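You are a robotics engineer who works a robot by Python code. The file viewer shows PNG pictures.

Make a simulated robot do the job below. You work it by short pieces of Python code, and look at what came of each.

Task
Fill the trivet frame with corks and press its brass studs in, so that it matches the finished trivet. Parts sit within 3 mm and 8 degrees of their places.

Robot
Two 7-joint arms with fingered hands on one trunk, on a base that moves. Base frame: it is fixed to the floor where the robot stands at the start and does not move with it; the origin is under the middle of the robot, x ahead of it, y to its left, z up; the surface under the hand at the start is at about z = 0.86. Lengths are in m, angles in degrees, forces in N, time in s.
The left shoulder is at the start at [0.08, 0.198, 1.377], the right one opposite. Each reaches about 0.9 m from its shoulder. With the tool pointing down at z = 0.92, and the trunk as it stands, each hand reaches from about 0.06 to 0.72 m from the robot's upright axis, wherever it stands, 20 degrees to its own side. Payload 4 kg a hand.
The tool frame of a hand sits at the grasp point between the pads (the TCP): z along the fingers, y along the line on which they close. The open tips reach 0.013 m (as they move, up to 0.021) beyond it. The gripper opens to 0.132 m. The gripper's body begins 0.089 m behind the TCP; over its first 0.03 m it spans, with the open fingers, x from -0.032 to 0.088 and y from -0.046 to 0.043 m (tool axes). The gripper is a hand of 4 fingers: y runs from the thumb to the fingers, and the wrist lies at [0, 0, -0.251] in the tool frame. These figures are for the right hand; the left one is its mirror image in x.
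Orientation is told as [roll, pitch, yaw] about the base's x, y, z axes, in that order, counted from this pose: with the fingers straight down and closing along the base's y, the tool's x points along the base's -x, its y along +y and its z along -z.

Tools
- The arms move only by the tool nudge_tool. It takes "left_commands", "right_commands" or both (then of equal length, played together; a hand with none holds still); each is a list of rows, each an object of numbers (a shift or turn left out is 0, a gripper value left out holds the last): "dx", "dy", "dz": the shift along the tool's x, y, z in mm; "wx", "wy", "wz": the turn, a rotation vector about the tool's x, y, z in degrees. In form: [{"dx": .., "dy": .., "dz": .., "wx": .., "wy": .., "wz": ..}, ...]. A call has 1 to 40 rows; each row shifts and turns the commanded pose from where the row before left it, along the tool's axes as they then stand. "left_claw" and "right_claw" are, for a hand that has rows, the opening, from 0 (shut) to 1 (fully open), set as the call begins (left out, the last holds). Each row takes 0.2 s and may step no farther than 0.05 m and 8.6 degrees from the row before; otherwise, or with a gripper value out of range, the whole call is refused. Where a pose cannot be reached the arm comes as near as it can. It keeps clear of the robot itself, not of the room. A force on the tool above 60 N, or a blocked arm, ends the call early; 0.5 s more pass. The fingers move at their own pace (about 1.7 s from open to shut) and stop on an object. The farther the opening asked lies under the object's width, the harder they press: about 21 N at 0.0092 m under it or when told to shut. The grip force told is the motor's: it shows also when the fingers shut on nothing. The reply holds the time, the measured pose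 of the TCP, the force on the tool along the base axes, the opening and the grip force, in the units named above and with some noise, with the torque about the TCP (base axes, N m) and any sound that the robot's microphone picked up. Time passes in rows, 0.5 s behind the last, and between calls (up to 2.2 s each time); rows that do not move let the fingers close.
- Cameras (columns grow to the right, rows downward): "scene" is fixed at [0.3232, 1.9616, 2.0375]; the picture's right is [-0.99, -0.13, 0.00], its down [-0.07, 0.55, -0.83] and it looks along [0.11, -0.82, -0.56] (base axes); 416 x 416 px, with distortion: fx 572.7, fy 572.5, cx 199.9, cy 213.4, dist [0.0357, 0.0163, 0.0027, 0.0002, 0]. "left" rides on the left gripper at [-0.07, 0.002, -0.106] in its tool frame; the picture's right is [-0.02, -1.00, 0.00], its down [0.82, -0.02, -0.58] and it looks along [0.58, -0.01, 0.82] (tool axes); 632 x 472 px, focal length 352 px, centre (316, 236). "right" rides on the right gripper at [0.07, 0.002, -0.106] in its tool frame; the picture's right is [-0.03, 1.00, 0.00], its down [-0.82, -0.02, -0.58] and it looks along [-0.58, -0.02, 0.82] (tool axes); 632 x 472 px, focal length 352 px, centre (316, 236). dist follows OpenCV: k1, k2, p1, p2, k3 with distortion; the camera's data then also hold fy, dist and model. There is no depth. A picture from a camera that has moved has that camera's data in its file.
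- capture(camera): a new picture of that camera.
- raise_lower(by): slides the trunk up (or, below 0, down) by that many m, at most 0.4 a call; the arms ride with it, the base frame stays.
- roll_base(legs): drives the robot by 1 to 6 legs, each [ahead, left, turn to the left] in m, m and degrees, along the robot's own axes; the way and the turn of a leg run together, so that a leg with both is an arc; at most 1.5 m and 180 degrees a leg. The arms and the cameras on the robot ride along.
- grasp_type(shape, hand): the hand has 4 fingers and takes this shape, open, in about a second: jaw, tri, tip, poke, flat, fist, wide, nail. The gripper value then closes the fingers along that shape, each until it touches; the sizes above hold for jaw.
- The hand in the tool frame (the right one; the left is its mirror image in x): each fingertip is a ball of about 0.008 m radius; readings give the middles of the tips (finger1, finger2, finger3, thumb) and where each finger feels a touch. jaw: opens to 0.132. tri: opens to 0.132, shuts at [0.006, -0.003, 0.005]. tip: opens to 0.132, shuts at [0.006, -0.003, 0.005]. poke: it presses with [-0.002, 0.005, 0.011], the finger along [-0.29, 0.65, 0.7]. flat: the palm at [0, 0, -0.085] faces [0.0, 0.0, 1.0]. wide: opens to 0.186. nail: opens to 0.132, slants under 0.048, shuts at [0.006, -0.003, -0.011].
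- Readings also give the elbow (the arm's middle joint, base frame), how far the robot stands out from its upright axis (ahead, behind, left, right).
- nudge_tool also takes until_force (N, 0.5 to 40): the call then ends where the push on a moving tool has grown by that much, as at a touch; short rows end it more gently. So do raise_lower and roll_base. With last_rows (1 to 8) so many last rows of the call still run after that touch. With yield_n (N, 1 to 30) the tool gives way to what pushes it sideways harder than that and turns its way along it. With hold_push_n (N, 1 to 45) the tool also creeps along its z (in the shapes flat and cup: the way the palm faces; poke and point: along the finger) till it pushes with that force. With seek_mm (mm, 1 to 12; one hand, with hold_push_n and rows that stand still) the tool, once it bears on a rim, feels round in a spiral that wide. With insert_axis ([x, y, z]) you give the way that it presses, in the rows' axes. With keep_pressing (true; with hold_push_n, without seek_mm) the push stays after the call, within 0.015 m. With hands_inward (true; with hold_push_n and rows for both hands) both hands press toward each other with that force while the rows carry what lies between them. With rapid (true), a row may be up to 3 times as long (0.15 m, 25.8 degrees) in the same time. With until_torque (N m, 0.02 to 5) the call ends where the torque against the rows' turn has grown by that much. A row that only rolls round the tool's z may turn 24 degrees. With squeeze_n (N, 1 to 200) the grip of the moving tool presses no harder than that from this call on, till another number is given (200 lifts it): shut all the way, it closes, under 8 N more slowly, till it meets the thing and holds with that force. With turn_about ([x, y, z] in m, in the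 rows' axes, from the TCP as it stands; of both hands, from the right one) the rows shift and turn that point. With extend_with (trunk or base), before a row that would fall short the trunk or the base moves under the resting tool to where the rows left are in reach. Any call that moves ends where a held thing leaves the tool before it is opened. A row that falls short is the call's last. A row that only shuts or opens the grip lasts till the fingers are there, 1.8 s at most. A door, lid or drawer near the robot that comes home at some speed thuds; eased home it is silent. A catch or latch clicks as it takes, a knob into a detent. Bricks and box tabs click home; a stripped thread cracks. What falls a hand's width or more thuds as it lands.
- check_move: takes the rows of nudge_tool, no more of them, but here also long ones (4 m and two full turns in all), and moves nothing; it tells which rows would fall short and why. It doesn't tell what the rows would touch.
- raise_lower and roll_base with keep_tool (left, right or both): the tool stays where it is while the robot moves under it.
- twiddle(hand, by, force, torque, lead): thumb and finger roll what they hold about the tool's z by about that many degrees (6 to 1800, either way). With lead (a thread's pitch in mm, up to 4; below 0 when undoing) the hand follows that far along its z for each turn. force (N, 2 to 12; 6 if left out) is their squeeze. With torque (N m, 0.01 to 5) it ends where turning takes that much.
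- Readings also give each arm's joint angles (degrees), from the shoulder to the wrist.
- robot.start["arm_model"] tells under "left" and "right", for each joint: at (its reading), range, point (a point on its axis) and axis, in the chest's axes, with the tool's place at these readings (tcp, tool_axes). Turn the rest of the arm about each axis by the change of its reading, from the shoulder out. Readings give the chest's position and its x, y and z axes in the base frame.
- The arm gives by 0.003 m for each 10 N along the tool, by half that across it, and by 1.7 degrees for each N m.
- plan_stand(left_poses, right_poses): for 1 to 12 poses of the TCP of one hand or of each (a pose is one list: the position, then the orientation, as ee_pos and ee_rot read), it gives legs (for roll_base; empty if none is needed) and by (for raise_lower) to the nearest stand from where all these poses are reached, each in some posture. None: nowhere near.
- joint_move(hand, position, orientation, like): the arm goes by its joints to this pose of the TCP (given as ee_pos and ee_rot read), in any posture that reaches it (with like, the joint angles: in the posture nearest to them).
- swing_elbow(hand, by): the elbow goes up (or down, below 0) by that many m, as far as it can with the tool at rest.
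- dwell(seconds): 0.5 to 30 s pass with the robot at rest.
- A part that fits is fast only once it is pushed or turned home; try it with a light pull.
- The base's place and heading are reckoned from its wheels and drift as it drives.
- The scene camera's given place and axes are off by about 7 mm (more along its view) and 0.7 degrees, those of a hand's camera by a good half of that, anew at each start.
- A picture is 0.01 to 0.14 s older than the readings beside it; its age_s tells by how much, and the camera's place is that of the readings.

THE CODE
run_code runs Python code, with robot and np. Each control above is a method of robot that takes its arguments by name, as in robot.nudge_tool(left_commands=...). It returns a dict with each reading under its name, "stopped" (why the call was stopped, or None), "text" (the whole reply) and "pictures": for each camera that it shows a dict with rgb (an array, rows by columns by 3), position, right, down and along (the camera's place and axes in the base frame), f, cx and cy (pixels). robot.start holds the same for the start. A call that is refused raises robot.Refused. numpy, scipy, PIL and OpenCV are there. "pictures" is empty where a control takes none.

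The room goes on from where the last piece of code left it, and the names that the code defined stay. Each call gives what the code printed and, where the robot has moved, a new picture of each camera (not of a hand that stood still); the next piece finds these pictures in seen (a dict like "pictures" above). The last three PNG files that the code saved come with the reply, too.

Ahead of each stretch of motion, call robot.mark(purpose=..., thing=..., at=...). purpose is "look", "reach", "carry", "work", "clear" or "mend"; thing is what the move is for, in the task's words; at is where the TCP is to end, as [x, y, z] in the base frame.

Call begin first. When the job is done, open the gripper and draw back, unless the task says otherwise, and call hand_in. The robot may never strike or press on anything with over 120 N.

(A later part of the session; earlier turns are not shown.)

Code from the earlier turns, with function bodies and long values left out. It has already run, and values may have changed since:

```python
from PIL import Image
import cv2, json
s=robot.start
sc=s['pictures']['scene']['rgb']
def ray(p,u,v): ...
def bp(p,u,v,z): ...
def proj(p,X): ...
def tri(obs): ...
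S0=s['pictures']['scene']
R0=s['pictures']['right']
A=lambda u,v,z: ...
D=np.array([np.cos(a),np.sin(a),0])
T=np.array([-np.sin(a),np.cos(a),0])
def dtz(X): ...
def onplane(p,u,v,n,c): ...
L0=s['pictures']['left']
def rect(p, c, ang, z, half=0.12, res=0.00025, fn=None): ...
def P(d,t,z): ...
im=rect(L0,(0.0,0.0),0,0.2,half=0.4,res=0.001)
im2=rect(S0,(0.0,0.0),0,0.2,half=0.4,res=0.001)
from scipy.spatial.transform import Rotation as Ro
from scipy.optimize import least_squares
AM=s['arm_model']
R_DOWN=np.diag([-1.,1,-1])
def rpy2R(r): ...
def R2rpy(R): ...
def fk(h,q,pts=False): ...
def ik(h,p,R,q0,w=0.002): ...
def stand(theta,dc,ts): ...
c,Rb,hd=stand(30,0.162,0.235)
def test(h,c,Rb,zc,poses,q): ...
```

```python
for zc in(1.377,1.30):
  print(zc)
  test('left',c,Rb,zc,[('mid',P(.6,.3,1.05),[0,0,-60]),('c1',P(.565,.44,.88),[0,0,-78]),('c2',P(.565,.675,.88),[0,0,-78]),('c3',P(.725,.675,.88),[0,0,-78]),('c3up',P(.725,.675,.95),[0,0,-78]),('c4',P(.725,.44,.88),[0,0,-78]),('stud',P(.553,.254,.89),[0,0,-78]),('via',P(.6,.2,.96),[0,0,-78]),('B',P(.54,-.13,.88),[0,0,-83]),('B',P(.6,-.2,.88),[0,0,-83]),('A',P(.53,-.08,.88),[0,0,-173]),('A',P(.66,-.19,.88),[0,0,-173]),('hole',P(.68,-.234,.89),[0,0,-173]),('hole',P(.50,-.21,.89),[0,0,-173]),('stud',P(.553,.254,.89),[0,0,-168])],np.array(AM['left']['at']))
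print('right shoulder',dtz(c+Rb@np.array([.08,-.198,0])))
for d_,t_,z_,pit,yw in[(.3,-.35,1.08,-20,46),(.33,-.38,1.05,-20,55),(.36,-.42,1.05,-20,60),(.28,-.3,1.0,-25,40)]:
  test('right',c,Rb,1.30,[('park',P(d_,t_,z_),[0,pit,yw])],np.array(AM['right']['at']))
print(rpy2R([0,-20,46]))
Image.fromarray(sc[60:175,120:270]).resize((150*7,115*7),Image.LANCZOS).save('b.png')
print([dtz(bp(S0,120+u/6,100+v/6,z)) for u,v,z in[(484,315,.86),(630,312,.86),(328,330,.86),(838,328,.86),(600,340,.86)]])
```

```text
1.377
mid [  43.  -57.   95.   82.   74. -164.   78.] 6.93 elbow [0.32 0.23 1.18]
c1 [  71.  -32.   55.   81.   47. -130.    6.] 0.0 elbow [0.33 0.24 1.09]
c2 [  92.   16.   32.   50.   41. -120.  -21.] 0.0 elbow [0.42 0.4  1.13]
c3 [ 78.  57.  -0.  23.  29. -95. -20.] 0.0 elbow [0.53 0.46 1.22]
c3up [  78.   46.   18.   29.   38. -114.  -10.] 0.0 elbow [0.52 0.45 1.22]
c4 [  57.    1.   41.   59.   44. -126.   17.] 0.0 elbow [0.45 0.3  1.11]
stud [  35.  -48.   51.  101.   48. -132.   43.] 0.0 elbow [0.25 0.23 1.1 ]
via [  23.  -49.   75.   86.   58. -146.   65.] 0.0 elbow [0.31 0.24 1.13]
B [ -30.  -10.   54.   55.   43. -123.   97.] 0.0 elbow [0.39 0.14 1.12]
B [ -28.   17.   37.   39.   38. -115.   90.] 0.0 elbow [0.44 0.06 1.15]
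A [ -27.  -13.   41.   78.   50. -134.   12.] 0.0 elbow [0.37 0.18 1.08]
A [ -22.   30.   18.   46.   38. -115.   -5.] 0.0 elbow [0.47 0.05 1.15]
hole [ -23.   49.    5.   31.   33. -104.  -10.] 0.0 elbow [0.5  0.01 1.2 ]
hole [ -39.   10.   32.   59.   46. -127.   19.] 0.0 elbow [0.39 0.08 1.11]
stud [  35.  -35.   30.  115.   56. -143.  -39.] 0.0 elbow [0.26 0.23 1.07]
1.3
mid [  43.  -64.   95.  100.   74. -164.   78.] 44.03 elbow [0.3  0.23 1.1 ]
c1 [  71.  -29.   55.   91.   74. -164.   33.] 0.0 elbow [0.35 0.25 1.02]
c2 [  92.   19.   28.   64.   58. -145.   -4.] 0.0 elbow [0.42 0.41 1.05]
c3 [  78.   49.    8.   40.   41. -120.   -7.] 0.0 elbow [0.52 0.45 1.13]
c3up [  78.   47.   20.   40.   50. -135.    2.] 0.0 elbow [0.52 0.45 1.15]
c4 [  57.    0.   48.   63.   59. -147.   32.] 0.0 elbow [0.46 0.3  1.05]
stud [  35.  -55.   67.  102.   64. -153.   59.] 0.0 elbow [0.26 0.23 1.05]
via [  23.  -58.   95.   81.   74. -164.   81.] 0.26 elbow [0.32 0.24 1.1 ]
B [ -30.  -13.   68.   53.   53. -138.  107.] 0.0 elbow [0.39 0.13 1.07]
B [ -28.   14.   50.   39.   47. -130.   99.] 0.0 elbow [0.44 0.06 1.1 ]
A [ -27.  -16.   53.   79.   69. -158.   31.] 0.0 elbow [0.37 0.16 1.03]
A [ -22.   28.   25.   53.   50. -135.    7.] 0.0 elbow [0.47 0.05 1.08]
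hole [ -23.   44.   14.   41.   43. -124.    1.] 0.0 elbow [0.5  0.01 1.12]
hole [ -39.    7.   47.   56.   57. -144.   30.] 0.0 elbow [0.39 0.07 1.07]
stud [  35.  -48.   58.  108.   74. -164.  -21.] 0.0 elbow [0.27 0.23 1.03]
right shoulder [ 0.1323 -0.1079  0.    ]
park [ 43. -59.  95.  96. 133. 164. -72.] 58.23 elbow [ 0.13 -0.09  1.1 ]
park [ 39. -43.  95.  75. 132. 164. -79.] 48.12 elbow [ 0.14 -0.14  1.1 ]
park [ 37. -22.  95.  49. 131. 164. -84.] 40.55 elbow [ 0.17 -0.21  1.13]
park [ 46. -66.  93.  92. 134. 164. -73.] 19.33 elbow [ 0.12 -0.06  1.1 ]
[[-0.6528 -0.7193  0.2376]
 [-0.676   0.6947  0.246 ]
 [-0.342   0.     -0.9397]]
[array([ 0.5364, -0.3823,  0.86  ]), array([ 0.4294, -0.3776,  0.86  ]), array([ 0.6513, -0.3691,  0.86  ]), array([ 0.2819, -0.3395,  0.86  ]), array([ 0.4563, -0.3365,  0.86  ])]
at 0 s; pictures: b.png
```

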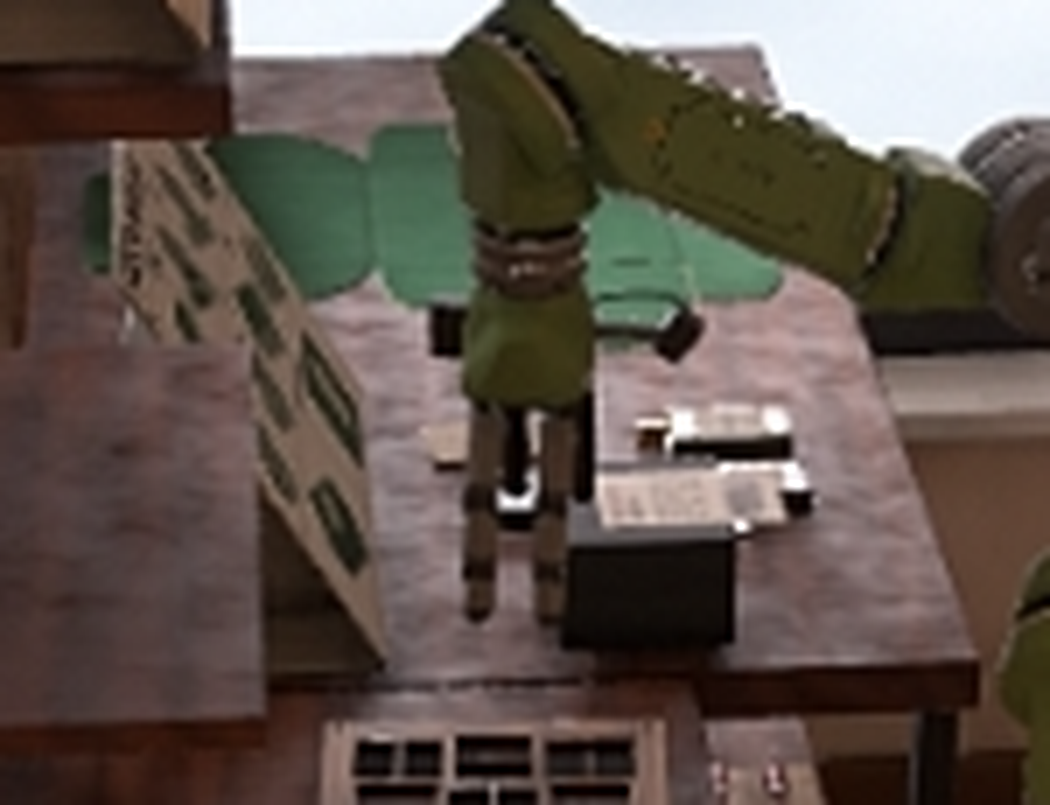

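```python
from scipy.spatial.transform import Slerp
LAST=dict(s)
def upd(r):
    LAST.update({k:v for k,v in r.items() if k!='pictures'});return r
def pose(h):return np.array(LAST[h+'_ee_pos'],float),rpy2R(LAST[h+'_ee_rot'])
def rv(Ra,Rb_):return Ro.from_matrix(Ra.T@Rb_).as_rotvec(degrees=True)
def dense(wps,rad=0.03):
    # polyline of poses with rounded corners
    Ps=[np.array(w[0],float) for w in wps];Rs=[w[1] for w in wps];n=len(Ps)
    L=[max(np.linalg.norm(Ps[i+1]-Ps[i]),np.linalg.norm(rv(Rs[i],Rs[i+1]))*0.045/8,1e-6) for i in range(n-1)]
    u=np.r_[0,np.cumsum(L)];sl=Slerp(u,Ro.from_matrix(np.array(Rs)))
    at=lambda x:np.array([np.interp(x,u,[p[k] for p in Ps]) for k in range(3)])
    xs=np.linspace(0,u[-1],600);out=np.array([at(x) for x in xs])
    for i in range(1,n-1):
        r=min(wps[i][2] if len(wps[i])>2 else rad,L[i-1]/2,L[i]/2)
        if r<=0:continue
        m=np.abs(xs-u[i])<r;tt=((xs[m]-u[i]+r)/(2*r))[:,None]
        out[m]=(1-tt)**2*at(u[i]-r)+2*tt*(1-tt)*Ps[i]+tt**2*at(u[i]+r)
    return xs,out,sl
def sample(wps,vmax=0.044,v0=0.012,v1=0.008,acc=0.012,n=None,rad=0.03):
    xs,out,sl=dense(wps,rad);Lt=xs[-1]
    v=np.minimum(vmax,np.minimum(np.sqrt(v0**2+2*acc*xs),np.sqrt(v1**2+2*acc*(Lt-xs))))
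    tm=np.r_[0,np.cumsum(np.diff(xs)/((v[1:]+v[:-1])/2))]
    if n is None:n=max(1,int(np.ceil(tm[-1])))
    x=np.minimum(np.interp(np.linspace(0,tm[-1],n+1),tm,xs),Lt)
    return [(np.array([np.interp(a,xs,out[:,k]) for k in range(3)]),sl(a).as_matrix()) for a in x]
def torows(ps):
    rows=[]
    for (p0,R0_),(p1,R1) in zip(ps[:-1],ps[1:]):
        d=R0_.T@(p1-p0)*1000;w=rv(R0_,R1)
        rows.append(dict(dx=float(d[0]),dy=float(d[1]),dz=float(d[2]),wx=float(w[0]),wy=float(w[1]),wz=float(w[2])))
    return rows
def path(h,wps,**k):return torows(sample([pose(h)]+list(wps),**k))
def show(r,h='left'):
    print('t',r['time'],'stop',r['stopped'],h,r[h+'_ee_pos'],r[h+'_ee_rot'],'F',r[h+'_ft_force'],'w',r[h+'_width'],'g',r[h+'_gripper_force'])
for d_,t_,z_,pit,yw in[(.33,-.3,1.0,-15,44),(.33,-.34,1.0,-15,50),(.33,-.34,.98,-18,50)]:
  test('right',c,Rb,1.347,[('park',P(d_,t_,z_),[0,pit,yw])],np.array(AM['right']['at']))
pre=lambda p,r:(Rb.T@(np.array(p)-c)+[0,0,.03],Rb.T@rpy2R(r))
tR=pre(P(.33,-.33,.985),[0,-15,48]);tL=pre(P(.62,.32,.975),[0,0,-77.6])
print(tR[0],R2rpy(tR[1]),tL[0],R2rpy(tL[1]))
rr=path('right',[tR]);rl=path('left',[tL],n=len(rr));print(len(rr))
print(robot.check_move(left_commands=rl,right_commands=rr)['text'])
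```

```text
park [ 27. -55.  88.  85. 126. 160. -61.] 0.0 elbow [ 0.12 -0.09  1.13]
park [ 31. -49.  95.  69. 127. 159. -71.] 0.0 elbow [ 0.14 -0.12  1.15]
park [ 34. -45.  87.  73. 131. 158. -72.] 0.0 elbow [ 0.14 -0.12  1.13]
[ 0.3623 -0.2914  1.015 ] [  0.  -15.   65.6] [0.2884 0.4165 1.005 ] [  0.   0. -60.]
12
left hand would fall short: row 9, 10, 11 (row 9: the arm would meet the robot's body; short by 0.003 m and 5.0 degrees; the last pose is in reach with the trunk moved by 0.05 m; with extend_with the robot looks for a place from which the rows are in reach)
right hand would fall short: row 9, 11, 12 (row 9: the arm would meet the robot's body; short by 0.041 m and 7.0 degrees; the last pose is in reach with the trunk moved by 0.05 m; with extend_with the robot looks for a place from which the rows are in reach)
left fingertips at the last pose, as now bent (base frame): [[0.36, 0.437, 1.001], [0.342, 0.468, 1.001], [0.214, 0.394, 1.001], [0.232, 0.363, 1.001]]
right fingertips at the last pose, as now bent (base frame): [[0.286, -0.277, 1.005], [0.301, -0.245, 1.015], [0.435, -0.306, 1.015], [0.421, -0.338, 1.005]]
at 0 s; pictures: scene
```

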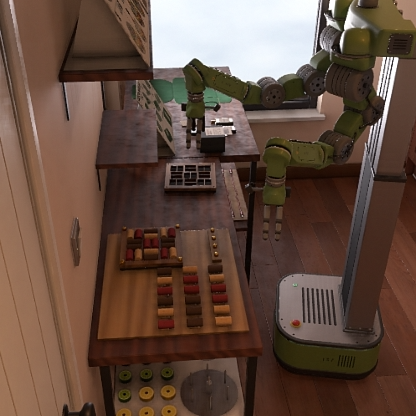

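```python
def chk(h,ps):
    rows=torows([pose(h)]+ps)
    t=robot.check_move(**{h+'_commands':rows})['text']
    return ' | '.join(l for l in t.split('\n') if 'fingertips' not in l)
for th,dc,ts,dz in[(30,.162,.235,0),(30,.14,.235,0.03),(20,.17,.235,0.03),(20,.17,.225,0.05),(12.4,.185,.235,0.05)]:
    c,Rb,hd=stand(th,dc,ts)
    pre=lambda p,r:(Rb.T@(np.array(p)-c)+[0,0,dz],Rb.T@rpy2R(r))
    print(th,dc,ts,dz,'shoulder',dtz(c+Rb@np.array([.08,.198,0])))
    seq=[(.62,.42,.95,-78),(.565,.44,.88,-78),(.565,.675,.88,-78),(.725,.675,.87,-78),(.62,.4,.95,-78),(.553,.39,.89,-78),(.553,.254,.89,-78),(.553,.254,.95,-78),(.62,.2,.95,-78),(.54,-.08,.95,-83),(.54,-.13,.88,-83),(.53,-.08,.88,-173),(.68,-.234,.89,-173),(.51,-.035,.95,-173)]
    print(chk('left',[pre(P(*q[:3]),[0,0,q[3]]) for q in seq]))
```

```text
30 0.162 0.235 0 shoulder [0.3303 0.235  0.    ]
left hand would fall short: row 8, 10, 11, 12, 13, 14 (row 8: the arm would meet the robot's body; short by 0.019 m and 0.0 degrees; another posture of the arm reaches the last pose; with extend_with the robot looks for a place from which the rows are in reach)
30 0.14 0.235 0.03 shoulder [0.3083 0.235  0.    ]
left hand would fall short: row 8, 9, 10, 11, 12, 13, 14 (row 8: the arm would meet the robot's body; short by 0.05 m and 0.0 degrees; another posture of the arm reaches the last pose; with extend_with the robot looks for a place from which the rows are in reach)
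20 0.17 0.235 0.03 shoulder [0.3129 0.235  0.    ]
left hand would fall short: row 8, 9, 10, 11, 12, 13, 14 (row 8: the arm would meet the robot's body; short by 0.047 m and 0.0 degrees; the last pose is in reach with the trunk moved by -0.05 m; with extend_with the robot looks for a place from which the rows are in reach)
20 0.17 0.225 0.05 shoulder [0.3129 0.225  0.    ]
left hand would fall short: row 7, 8, 9, 10, 11, 12, 13, 14 (row 7: the arm would meet the robot's body; short by 0.089 m and 0.0 degrees; another posture of the arm reaches the last pose; with extend_with the robot looks for a place from which the rows are in reach)
12.4 0.185 0.235 0.05 shoulder [0.3057 0.235  0.    ]
left hand would fall short: row 8, 9, 10, 11, 12, 13, 14 (row 8: the arm would meet the robot's body; short by 0.058 m and 0.0 degrees; no clear posture reaches the last pose from here; it does with the base 0.1 m ahead and 0.0 to the left; it does with the tool turned by [-9.0, -12.0, 0.0] degrees about the base axes; with extend_with the robot looks for a place from which the rows are in reach)
at 0 s; pictures: scene
```

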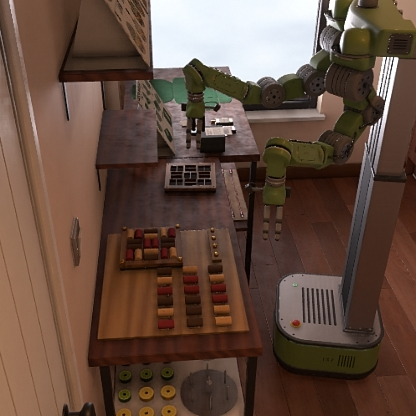

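```python
def chk2(pl,pr):
    n=max(len(pl),len(pr));pl=pl+[pl[-1]]*(n-len(pl));pr=pr+[pr[-1]]*(n-len(pr))
    t=robot.check_move(left_commands=torows([pose('left')]+pl),right_commands=torows([pose('right')]+pr))['text']
    return ' | '.join(l for l in t.split('\n') if 'fingertips' not in l)
c,Rb,hd=stand(30,.16,.235);dz=0.0
pre=lambda p,r:(Rb.T@(np.array(p)-c)+[0,0,dz],Rb.T@rpy2R(r))
for q in [(.33,-.33,.985,-15,48),(.33,-.38,1.0,-10,55),(.35,-.42,1.0,-15,62),(.37,-.42,1.02,-15,65),(.3,-.4,.97,-15,55),(.4,-.42,1.04,-10,65),(.42,-.42,1.06,-10,70)]:
    print(q,chk('right',[pre(P(*q[:3]),[0,q[3],q[4]])]))
```

```text
(0.33, -0.33, 0.985, -15, 48) right hand would fall short: row 1 (row 1: the arm would meet the robot's body; short by 0.034 m and 6.0 degrees; another posture of the arm reaches the last pose; with extend_with the robot looks for a place from which the rows are in reach)
(0.33, -0.38, 1.0, -10, 55) every row is in reach
(0.35, -0.42, 1.0, -15, 62) every row is in reach
(0.37, -0.42, 1.02, -15, 65) every row is in reach
(0.3, -0.4, 0.97, -15, 55) every row is in reach
(0.4, -0.42, 1.04, -10, 65) every row is in reach
(0.42, -0.42, 1.06, -10, 70) every row is in reach
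at 0 s; pictures: scene
```

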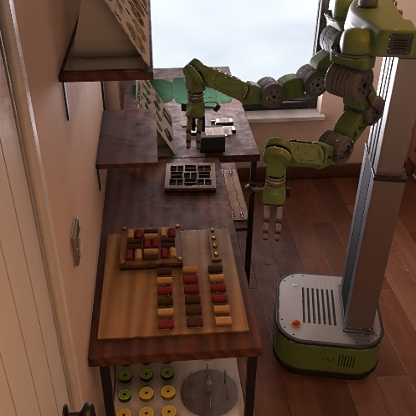

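```python
for th,dc,ts,dz in[(30,.16,.235,0),(30,.15,.235,0),(25,.16,.24,0),(30,.15,.235,0.02)]:
    c,Rb,hd=stand(th,dc,ts)
    print(th,dc,ts,dz,'shoulder',dtz(c+Rb@np.array([.08,.198,0])))
    seq=[(.62,.42,.97,-78),(.565,.44,.88,-78),(.565,.675,.88,-78),(.725,.675,.87,-78),(.62,.4,.95,-78),(.553,.39,.89,-78),(.553,.254,.89,-78),(.553,.254,.925,-78),(.62,.2,.95,-78),(.54,-.08,.95,-83),(.54,-.13,.88,-83),(.53,-.08,.88,-173),(.68,-.234,.89,-173),(.51,-.035,.95,-173),(.6,.1,.95,-130),(.61,.25,.95,-100),(.6,.45,.95,-78)]
    print(chk2([pre(P(*q[:3]),[0,0,q[3]]) for q in seq],[pre(P(.37,-.40,1.02),[0,-18,62])]))
```

```text
30 0.16 0.235 0 shoulder [0.3283 0.235  0.    ]
every row is in reach
30 0.15 0.235 0 shoulder [0.3183 0.235  0.    ]
every row is in reach
25 0.16 0.24 0 shoulder [0.3162 0.24   0.    ]
every row is in reach
30 0.15 0.235 0.02 shoulder [0.3183 0.235  0.    ]
left hand would fall short: row 8 (row 8: the arm would meet the robot's body; short by 0.012 m and 0.0 degrees; another posture of the arm reaches the last pose; with extend_with the robot looks for a place from which the rows are in reach)
at 0 s; pictures: scene
```

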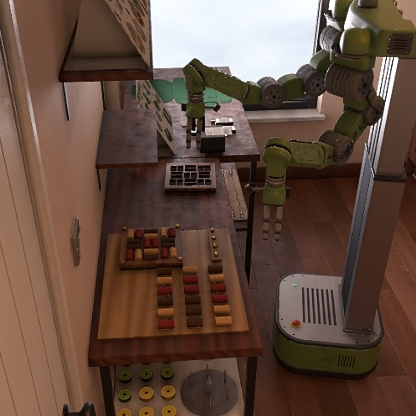

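```python
c,Rb,hd=stand(30,.157,.235);dz=0
tR=pre(P(.37,-.40,1.02),[0,-18,62]);tL=pre(P(.64,.36,.975),[0,0,-77.6])
rr=path('right',[tR]);rl=path('left',[tL],n=len(rr))
t=robot.check_move(left_commands=rl,right_commands=rr)['text'];print(t)
if 'fall short' not in t:
    robot.mark(purpose='reach',thing='corks',at=P(.64,.36,.975))
    r=upd(robot.nudge_tool(left_commands=rl,right_commands=rr,left_claw=0.5));show(r);show(r,'right')
    PIC1=r['pictures']
    th=np.radians(hd);al=Ro.from_rotvec([0,0,-th/2]).apply(c)/np.sinc(th/2/np.pi)
    r=upd(robot.roll_base(legs=[[float(al[0]),float(al[1]),float(hd)]]));print(r['text'])
```

```text
every row is in reach
left fingertips at the last pose, as now bent (base frame): [[0.362, 0.484, 0.971], [0.344, 0.515, 0.971], [0.216, 0.441, 0.97], [0.234, 0.41, 0.97]]
right fingertips at the last pose, as now bent (base frame): [[0.359, -0.333, 1.009], [0.365, -0.299, 1.02], [0.511, -0.326, 1.021], [0.504, -0.36, 1.009]]
t 3.7 stop None left [0.2899, 0.463, 0.9756] [0.1, 0.1, -60.3] F [-0.2, -0.3, -0.3] w 0.0653 g 0.0
t 3.7 stop None right [0.4356, -0.3308, 1.0181] [0.0, -18.1, 79.5] F [0.4, 0.6, 0.0] w 0.132 g 0.0
time: 5.9
left_ee_pos: [0.5468, 0.4869, 0.9748]
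left_ee_rot: [-0.1, 0.0, -78.0]
left_ft_force: [-0.2, 0.8, 0.7]
left_moment: [0.02, -0.01, -0.03]
left_width: 0.0653
left_gripper_force: 0.0
left_shape: jaw
left_fingertips: [[-0.0177, 0.0408, 0.0057], [0.0184, 0.0412, 0.0044], [0.0184, -0.041, 0.006], [-0.0185, -0.0412, 0.005]]
left_joint angles: [51.9, -33.6, 73.9, 73.8, 62.7, -151.1, 40.6]
left_elbow: [0.3015, 0.3223, 1.138]
right_ee_pos: [0.4435, -0.3133, 1.0185]
right_ee_rot: [0.1, -18.1, 61.7]
right_ft_force: [0.0, 0.1, -0.1]
right_moment: [0.01, -0.02, -0.06]
right_width: 0.132
right_gripper_force: 0.0
right_shape: jaw
right_fingertips: [[0.0177, 0.0739, 0.0047], [-0.0175, 0.0743, 0.0041], [-0.0182, -0.0731, 0.0045], [0.0184, -0.0739, 0.0048]]
right_joint angles: [31.9, -22.6, 85.7, 48.1, 129.8, 158.5, -82.8]
right_elbow: [0.2111, -0.1531, 1.1835]
trunk travel left (down, up): [-0.79, 0.05]
robot x, y, heading: [0.1314, 0.1343, -17.8]
stands out: [0.523, 0.275, 0.523, 0.462]
chest position: [0.1335, 0.1354, 1.38]
chest axes: [[0.9525, -0.3045, -0.0023], [0.3045, 0.9525, -0.0009], [0.0025, 0.0002, 1.0]]
at 6 s; pictures: scene, right, left
```

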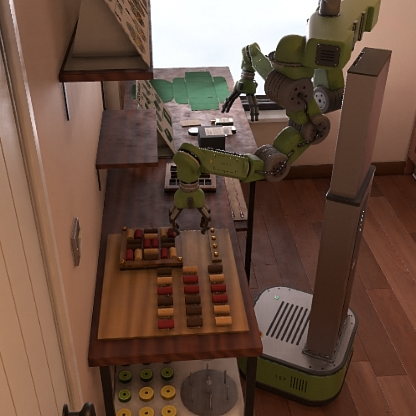

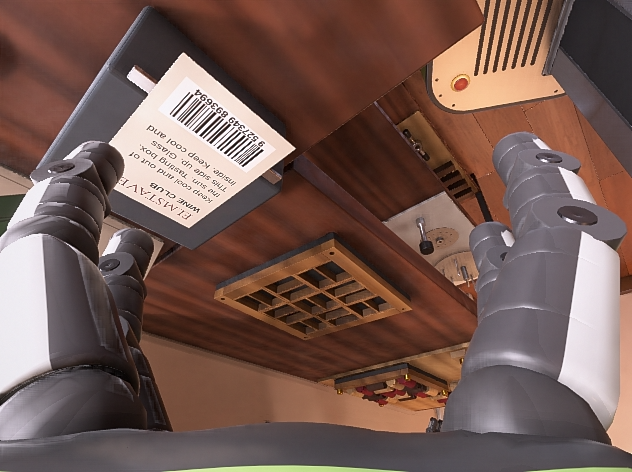

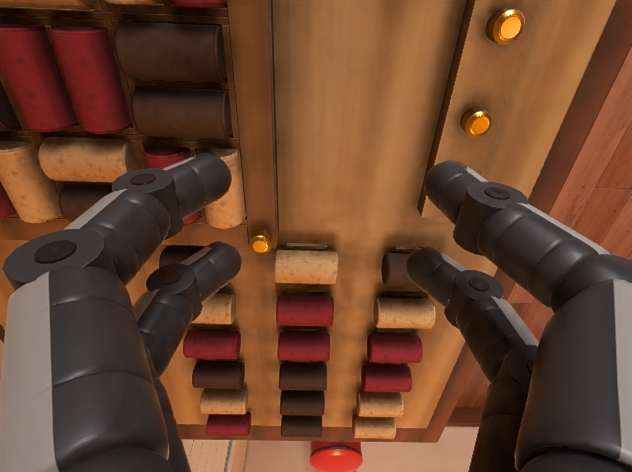

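```python
L1=seen['left'];R1=seen['right'];S1=seen['scene']
LOG=[]
def log(p,h='left',tag=''):
    LOG.append(dict(tag=tag,h=h,p=p,pos=np.array(LAST[h+'_ee_pos']),rot=np.array(LAST[h+'_ee_rot']),tips=np.array(LAST[h+'_fingertips']),w=LAST[h+'_width']));return len(LOG)-1
log(L1,tag='first')
def up(p,fn,k=2,box=None):
    im=p['rgb'] if box is None else p['rgb'][box[1]:box[3],box[0]:box[2]]
    Image.fromarray(im).resize((im.shape[1]*k,im.shape[0]*k),Image.LANCZOS).save(fn)
up(L1,'a.png')
robot.mark(purpose='reach',thing='cork',at=P(.645,.44,.88))
r=upd(robot.grasp_type(shape='tip',hand='left'));print(r['text'])
```

```text
time: 6.8
left_ee_pos: [0.5455, 0.4868, 0.9754]
left_ee_rot: [0.0, 0.1, -78.0]
left_ft_force: [0.2, 0.3, -0.4]
left_moment: [-0.01, 0.0, -0.02]
left_width: 0.1272
left_gripper_force: 0.0
left_shape: tip
left_fingertips: [[-0.0184, 0.0728, 0.0059], [0.0177, 0.0724, 0.0058], [0.0174, -0.0733, 0.0057], [-0.0182, -0.0725, 0.0058]]
left_joint angles: [51.9, -33.7, 73.9, 73.9, 62.7, -151.1, 40.6]
left_elbow: [0.3015, 0.3223, 1.138]
right_ee_pos: [0.442, -0.3135, 1.0177]
right_ee_rot: [0.0, -18.2, 61.7]
right_ft_force: [0.7, -0.2, 0.0]
right_moment: [-0.03, -0.04, 0.01]
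right_width: 0.132
right_gripper_force: 0.0
right_shape: jaw
right_fingertips: [[0.0177, 0.0739, 0.0047], [-0.0175, 0.0743, 0.0041], [-0.0182, -0.0731, 0.0045], [0.0184, -0.0739, 0.0048]]
right_joint angles: [31.9, -22.6, 85.7, 48.1, 129.8, 158.5, -82.7]
right_elbow: [0.2111, -0.1531, 1.1835]
trunk travel left (down, up): [-0.79, 0.05]
robot x, y, heading: [0.1312, 0.1342, -17.8]
stands out: [0.521, 0.275, 0.526, 0.463]
chest position: [0.1303, 0.1335, 1.3815]
chest axes: [[0.9525, -0.3046, -0.001], [0.3046, 0.9525, 0.0001], [0.0009, -0.0004, 1.0]]
at 7 s; pictures: scene, left, a.png
```

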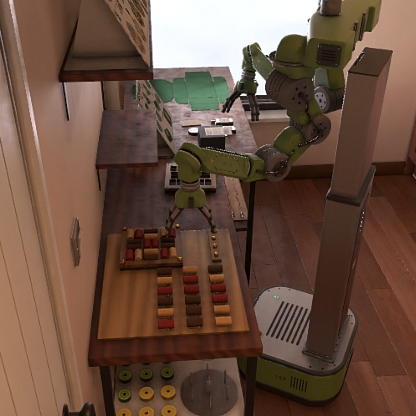

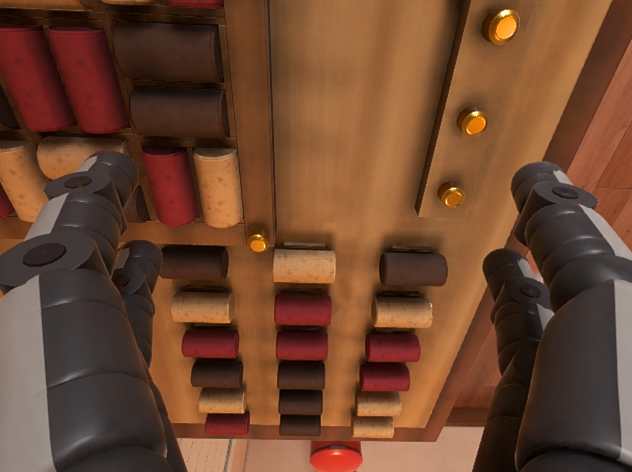

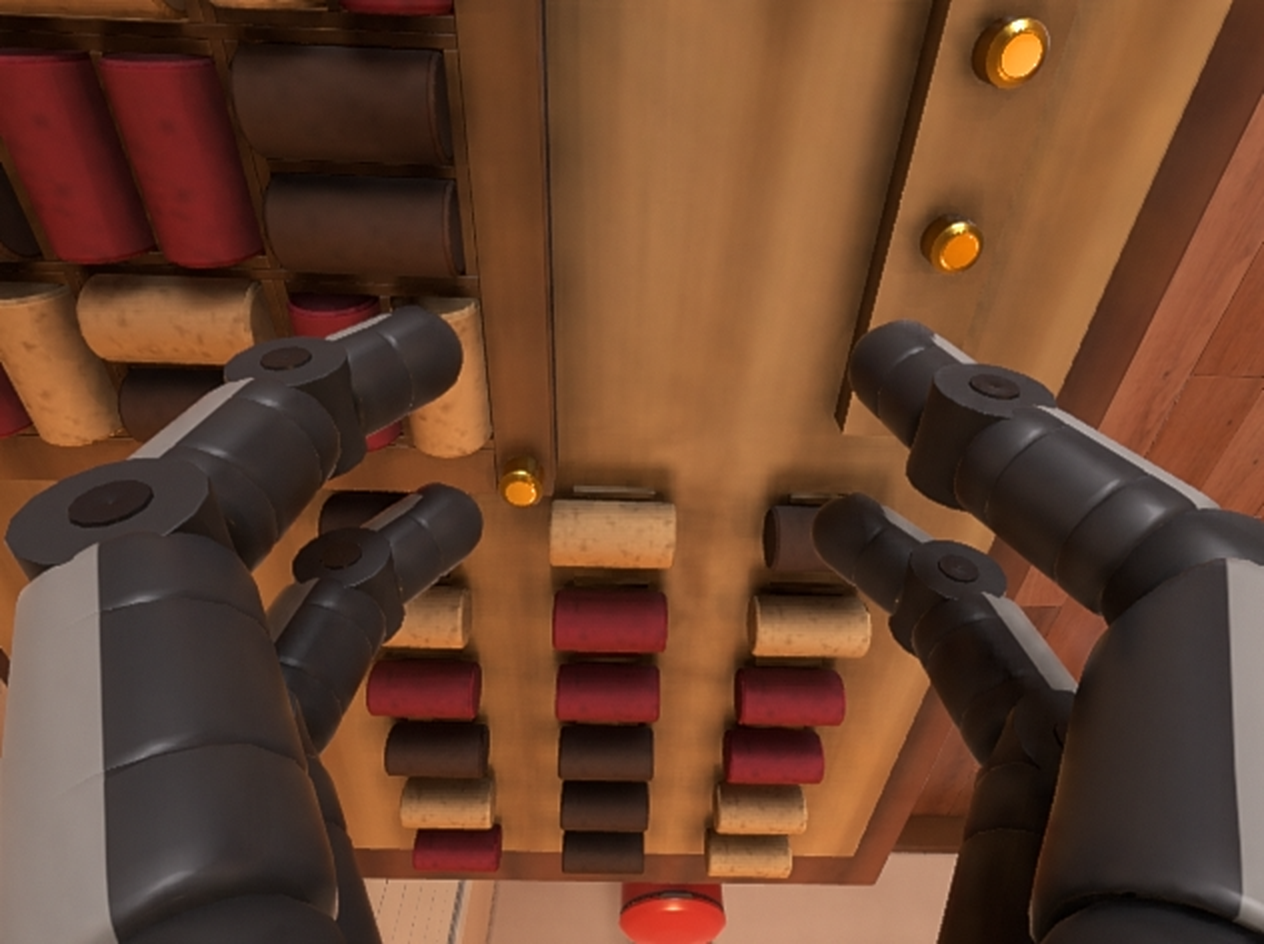

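```python
r=robot.capture(camera='left');L2=r['pictures']['left'];upd(r);log(L2,tag='first2')
print(L1['position'],L2['position'],L1['age_s'],L2['age_s'])
rect(L2,P(.645,.52,0),12.4,0.885,half=0.18,res=0.0003,fn='a.png')
up(L2,'b.png',4,(0,0,300,260))
up(L2,'c.png',4,(250,0,550,300))
```

```text
[0.5639 0.4198 1.0818] [0.5623 0.4201 1.0832] 0.025 0.054
at 7 s; pictures: a.png, b.png, c.png
```

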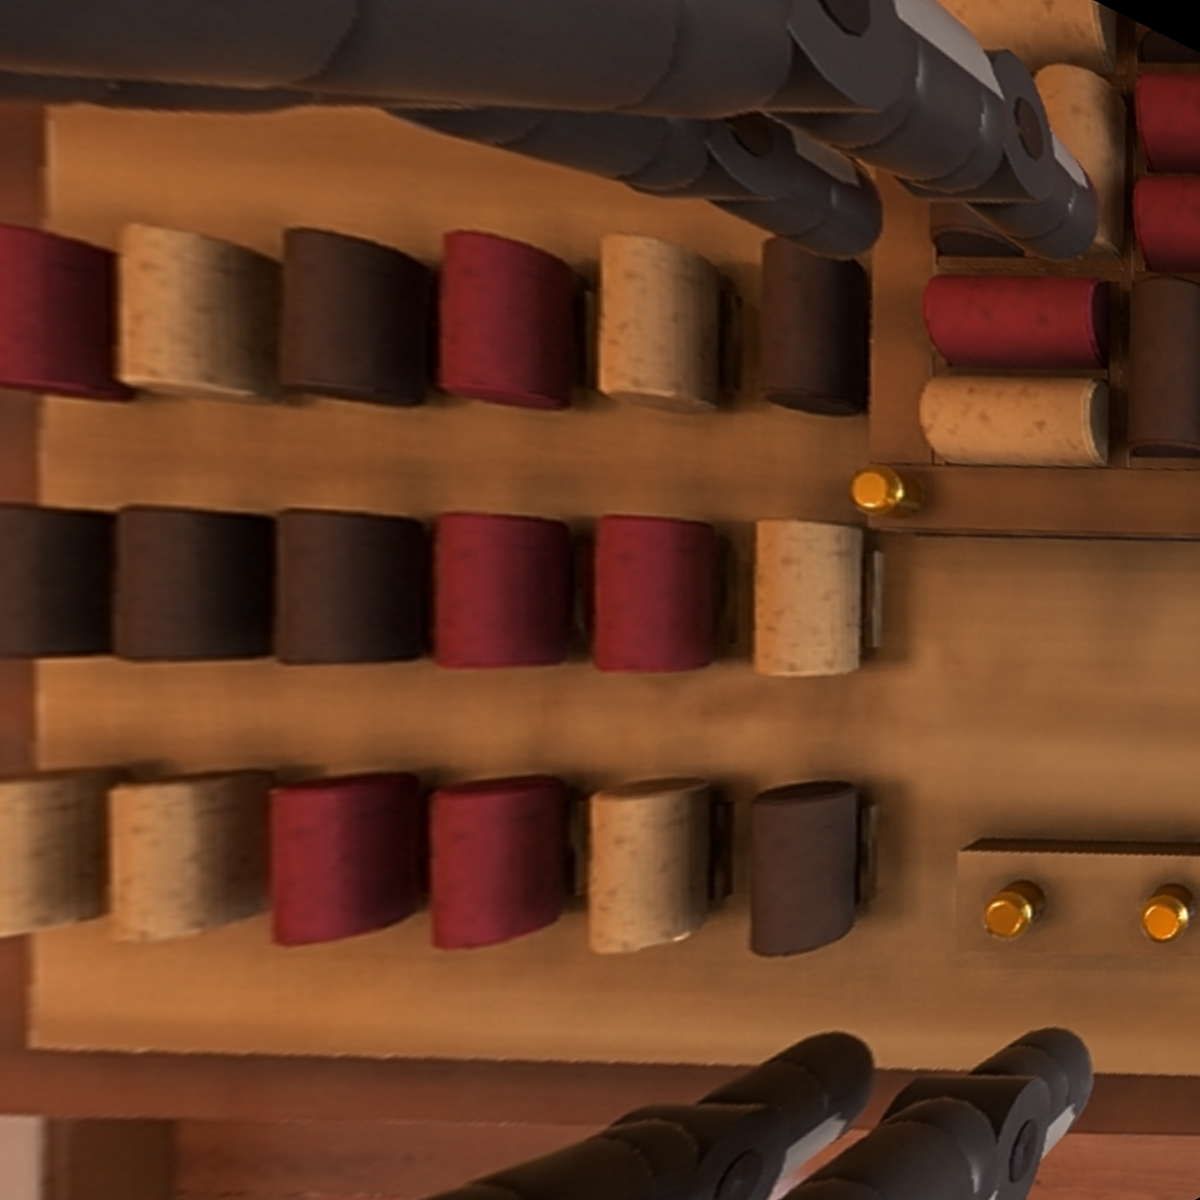

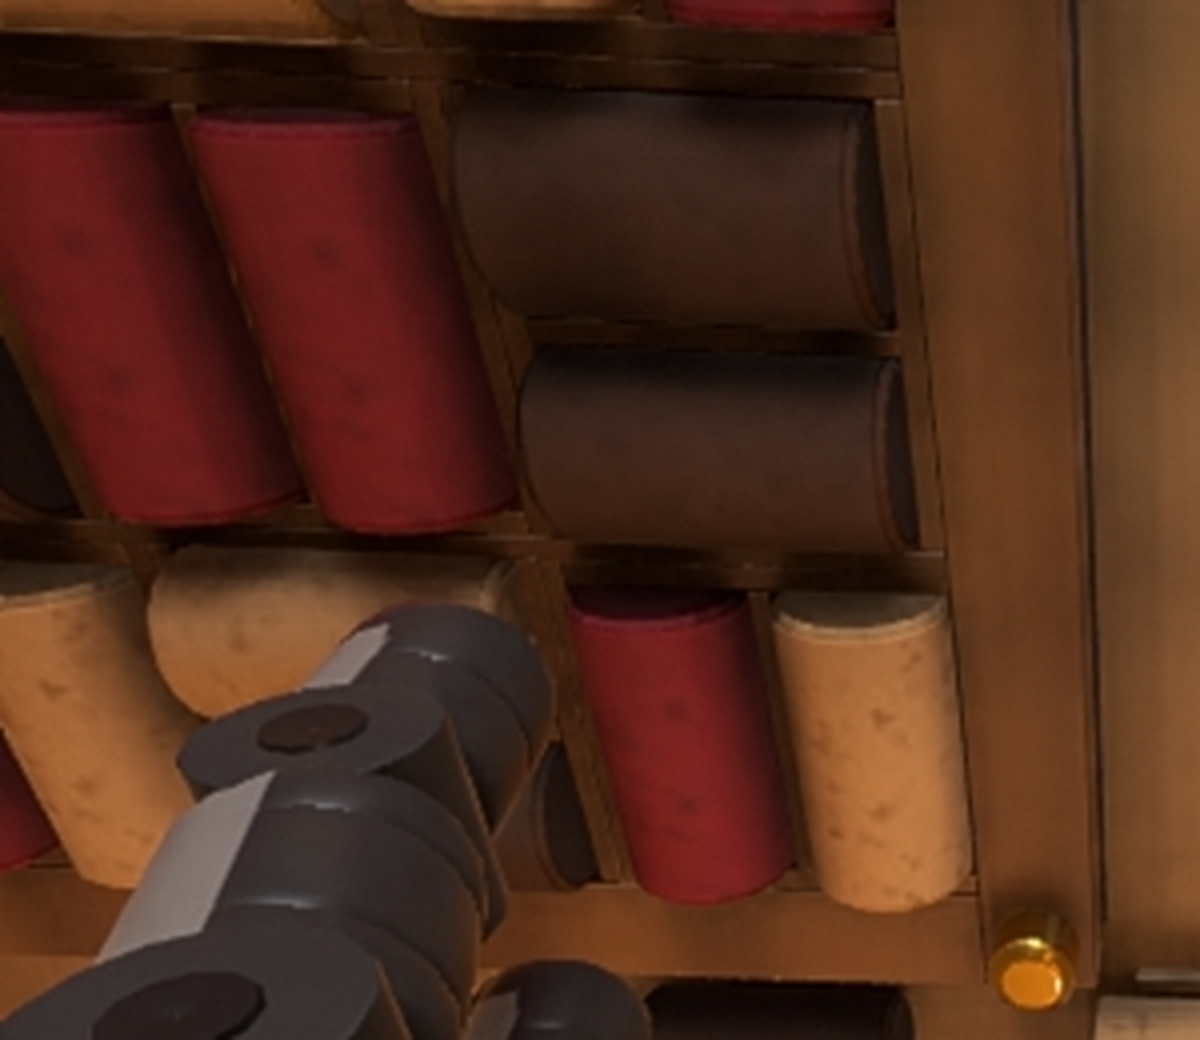

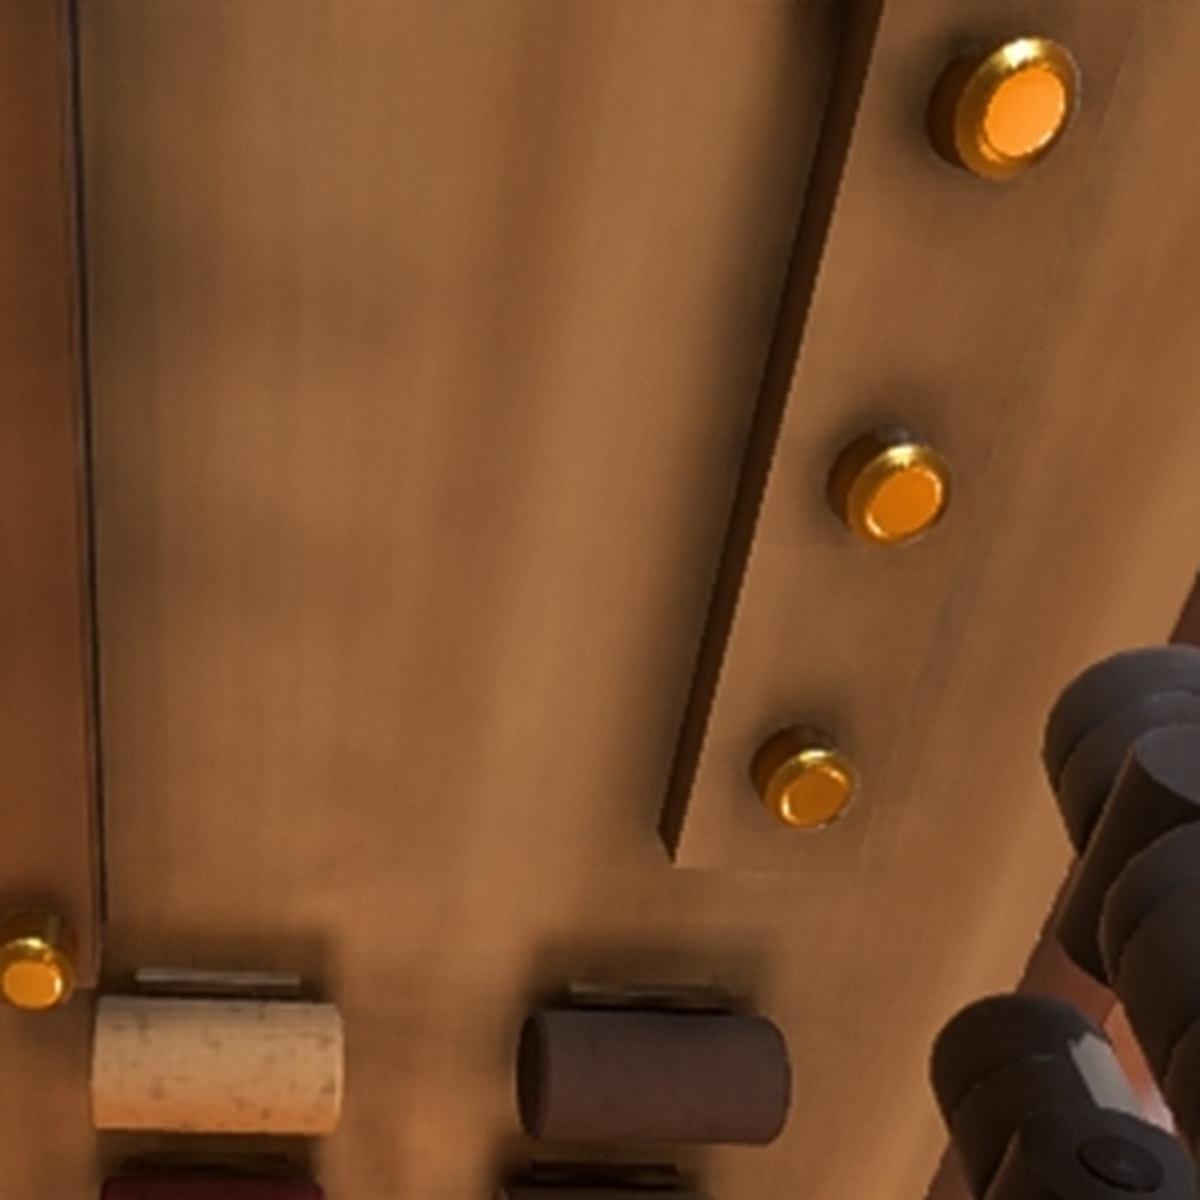

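```python
ps=[]
for i in range(6):
    r=robot.capture(camera='left');p=r['pictures']['left'];ps.append(p)
    g=lambda p:cv2.cvtColor(p['rgb'],cv2.COLOR_RGB2GRAY).astype(np.float32)[0:400,160:480]
    print(r['time'],r['left_ee_pos'],r['left_ee_rot'],p['position'],p['along'],cv2.phaseCorrelate(g(L2),g(p))[0],r['left_fingertips'][0])
print(cv2.phaseCorrelate(g(L2),g(L1)))
print(r['text'])
```

```text
Traceback (most recent call last):
  File "code15", line 6, in <module>
    print(r['time'],r['left_ee_pos'],r['left_ee_rot'],p['position'],p['along'],cv2.phaseCorrelate(g(L2),g(p))[0],r['left_fingertips'][0])
          ~^^^^^^^^
KeyError: 'time'
at 7 s; pictures: none, as the robot has not moved
```

```python
print(r.keys(),r['text'])
for i in range(6):
    r=robot.capture(camera='left');p=r['pictures']['left'];ps.append(p)
    print(p['position'],p['along'],p['right'],p['age_s'],cv2.phaseCorrelate(g(L2),g(p))[0])
print(cv2.phaseCorrelate(g(L2),g(L1)))
def camR(p):return np.array([p['right'],p['down'],p['along']]).T
for p,rr_ in[(L0,s),(L2,LAST)]:
    Rt=rpy2R(rr_['left_ee_rot']);print(Rt.T@(np.array(p['position'])-rr_['left_ee_pos']));print((Rt.T@camR(p)).T)
```

```text
dict_keys(['stopped', 'text', 'taken', 'pictures']) taken
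[0.5623 0.4201 1.0832] [-0.1336  0.5623 -0.8161] [-0.9726 -0.2327 -0.001 ] 0.054 (-0.00686634745480319, 0.0014225547169530728)
[0.5623 0.4201 1.0832] [-0.1336  0.5623 -0.8161] [-0.9726 -0.2327 -0.001 ] 0.054 (-0.014567572111161553, -0.004162748085832391)
[0.5623 0.4201 1.0832] [-0.1336  0.5623 -0.8161] [-0.9726 -0.2327 -0.001 ] 0.054 (0.0018816972909974083, 5.095165741408891e-05)
[0.5623 0.4201 1.0832] [-0.1336  0.5623 -0.8161] [-0.9726 -0.2327 -0.001 ] 0.054 (0.0007797253420562811, 0.005899550215474392)
[0.5623 0.4201 1.0832] [-0.1336  0.5623 -0.8161] [-0.9726 -0.2327 -0.001 ] 0.054 (-0.0037034150484487327, -0.0037572471634348403)
[0.5623 0.4201 1.0832] [-0.1336  0.5623 -0.8161] [-0.9726 -0.2327 -0.001 ] 0.054 (0.005070541334674772, 0.005861373613981868)
((2.073097435616887, 0.6035226583860265), 0.5125339468717575)
[-0.0713  0.003  -0.1068]
[[-0.0259 -0.9997 -0.001 ]
 [ 0.8164 -0.0207 -0.5771]
 [ 0.577  -0.0157  0.8166]]
[-0.0685  0.0026 -0.1079]
[[-0.0254 -0.9997  0.001 ]
 [ 0.8168 -0.0213 -0.5765]
 [ 0.5764 -0.0138  0.8171]]
at 7 s; pictures: none, as the robot has not moved
```

```python
CMD={'left':(np.array([0.5460,0.4868,0.9752]),rpy2R([0,0,-78.0]))}
def Rz(y):return rpy2R([0,0,y])
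def go(wps,claw=None,h='left',extra=0,k={},**kw):
    ps=sample([CMD[h]]+list(wps),**k);rows=torows(ps)+[{}]*extra
    rows=[r_ if r_ else dict(dx=0.) for r_ in rows]
    a={h+'_commands':rows}
    if claw is not None:a[h+'_claw']=float(claw)
    r=upd(robot.nudge_tool(**a,**kw));show(r,h)
    CMD[h]=ps[-1]
    if r['stopped']:CMD[h]=(pose(h)[0],ps[-1][1]);print(r['text'].split('\n')[-1])
    print('  rows',len(rows),'err mm',np.round((pose(h)[0]-CMD[h][0])*1000,1))
    return r
robot.mark(purpose='reach',thing='tan cork',at=P(.646,.452,.935))
r=go([(np.array(P(.646,.452,.935)),Rz(-78.9))],claw=0.48,extra=2)
print(r['text'])
```

```text
t 8.7 stop None left [0.5329, 0.5825, 0.9366] [0.2, -0.1, -79.0] F [0.1, -0.3, -0.3] w 0.06 g 0.1
  rows 7 err mm [-1.   2.3  1.6]
time: 8.7
left_ee_pos: [0.5329, 0.5825, 0.9366]
left_ee_rot: [0.2, -0.1, -79.0]
left_ft_force: [0.1, -0.3, -0.3]
left_mean force: [-0.25, 0.05, -0.21]
left_moment: [-0.02, 0.02, -0.02]
left_width: 0.06
left_gripper_force: 0.1
left_shape: tip
left_fingertips: [[-0.0182, 0.037, 0.0056], [0.0176, 0.0373, 0.0051], [0.018, -0.0365, 0.0049], [-0.0179, -0.0385, 0.0059]]
left_joint angles: [64.5, -18.0, 60.5, 66.8, 54.2, -140.2, 18.3]
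left_elbow: [0.3243, 0.361, 1.1235]
right_ee_pos: [0.4425, -0.3132, 1.0176]
right_ee_rot: [0.0, -18.2, 61.7]
right_ft_force: [0.2, 0.1, 0.0]
right_mean force: [-0.18, -0.09, -0.26]
right_moment: [0.03, 0.01, 0.01]
right_width: 0.132
right_gripper_force: 0.0
right_shape: jaw
right_fingertips: [[0.0177, 0.0739, 0.0047], [-0.0175, 0.0743, 0.0041], [-0.0182, -0.0731, 0.0045], [0.0184, -0.0739, 0.0048]]
right_joint angles: [31.9, -22.5, 85.4, 48.2, 129.9, 158.4, -82.7]
right_elbow: [0.2111, -0.1531, 1.1835]
left joints allow a turn about the tool's z of: [210.0, -160.0]
trunk travel left (down, up): [-0.79, 0.05]
robot x, y, heading: [0.1312, 0.1342, -17.8]
stands out: [0.522, 0.275, 0.606, 0.463]
chest position: [0.1312, 0.1342, 1.3812]
chest axes: [[0.9525, -0.3046, -0.0013], [0.3046, 0.9525, -0.0004], [0.0013, -0.0001, 1.0]]
at 9 s; pictures: scene, left
```

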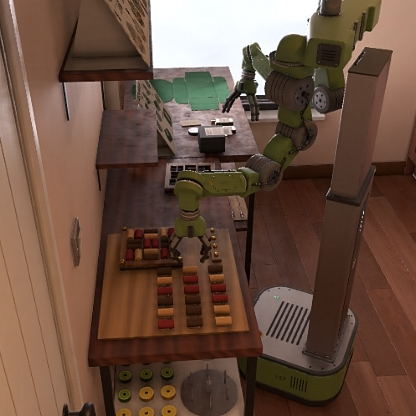

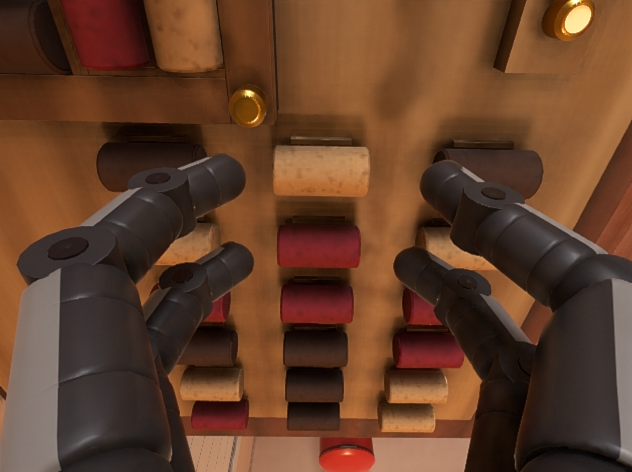

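```python
from scipy.ndimage import map_coordinates,gaussian_filter
L3=seen['left'];log(L3,tag='hover1')
F=351.6
def prep(rgb,sg=0.7):return np.stack([gaussian_filter(np.sqrt(rgb[...,k].astype(float)*255),sg) for k in range(3)],-1)
def edges(im,pts,nrm,half=4,prior=True):
    ss=np.arange(-half-1,half+1.01,0.25);tg=np.stack([-nrm[:,1],nrm[:,0]],1);V=0
    for o in(-1,0,1):
        Q=pts[:,None]+ss[None,:,None]*nrm[:,None]+o*tg[:,None]
        V=V+np.stack([map_coordinates(im[...,k],[Q[...,1],Q[...,0]],order=1,mode='nearest') for k in range(3)],-1)/3
    G=np.linalg.norm(V[:,8:]-V[:,:-8],axis=-1);sm=ss[4:-4]
    W=G*(np.exp(-0.5*(sm/(half*0.9))**2) if prior else 1)
    i=W.argmax(1);off=np.zeros(len(pts))
    for j in range(len(pts)):
        a=i[j]
        while 0<a<len(sm)-1 and max(G[j,a-1],G[j,a+1])>G[j,a]:a+=1 if G[j,a+1]>G[j,a-1] else -1
        lo,hi=max(a-4,0),min(a+5,len(sm));w=np.maximum(G[j,lo:hi]-0.7*G[j,a],0)+1e-9
        off[j]=(w@sm[lo:hi])/w.sum();i[j]=a
    return pts+off[:,None]*nrm,G[np.arange(len(pts)),i]
def pc(X):X=np.atleast_2d(X);return np.stack([316+F*X[:,0]/X[:,2],236+F*X[:,1]/X[:,2]],1)
def ballarc(C,r,angs):
    dn=np.linalg.norm(C);w=C/dn;e1=np.cross([0,1,0],w);e1/=np.linalg.norm(e1);e2=np.cross(w,e1)
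    k=r*np.sqrt(1-r*r/dn**2);cen=C*(1-r*r/dn**2);a=np.radians(angs)
    pts=pc(cen+k*(np.cos(a)[:,None]*e1+np.sin(a)[:,None]*e2));n=pts-pc(C);return pts,n/np.linalg.norm(n,axis=1)[:,None]
Rm0=np.array([[-0.0257,-0.9997,0.0],[0.8166,-0.021,-0.5768],[0.5767,-0.0148,0.8168]]).T
u_,_,v_=np.linalg.svd(Rm0);Rm0=u_@v_;pm0=np.array([-0.070,0.002,-0.106])
def draw(p,ptsl,fn,k=3,box=(0,0,632,472)):
    im=cv2.resize(p['rgb'][box[1]:box[3],box[0]:box[2]],None,fx=k,fy=k,interpolation=cv2.INTER_CUBIC)
    cols=[(0,255,0),(0,255,255),(255,0,255),(255,255,255)]
    for j,pts in enumerate(ptsl):
        for u,v in pts:
            if abs(u)<5000 and abs(v)<5000:cv2.circle(im,(int(round((u-box[0]+.5)*k-.5)),int(round((v-box[1]+.5)*k-.5))),1,cols[j%4],-1)
    if fn:Image.fromarray(im).save(fn)
    return im
pl=[]
for x in(-.018,.018):
    for y in(-.0373,.0373):
        pl.append(ballarc(Rm0.T@(np.array([x,y,.0052])-pm0),.008,np.arange(0,360,6))[0])
draw(L3,[np.vstack(pl)],'a.png',4,(170,110,500,320))
```

```text
at 9 s; pictures: a.png
```

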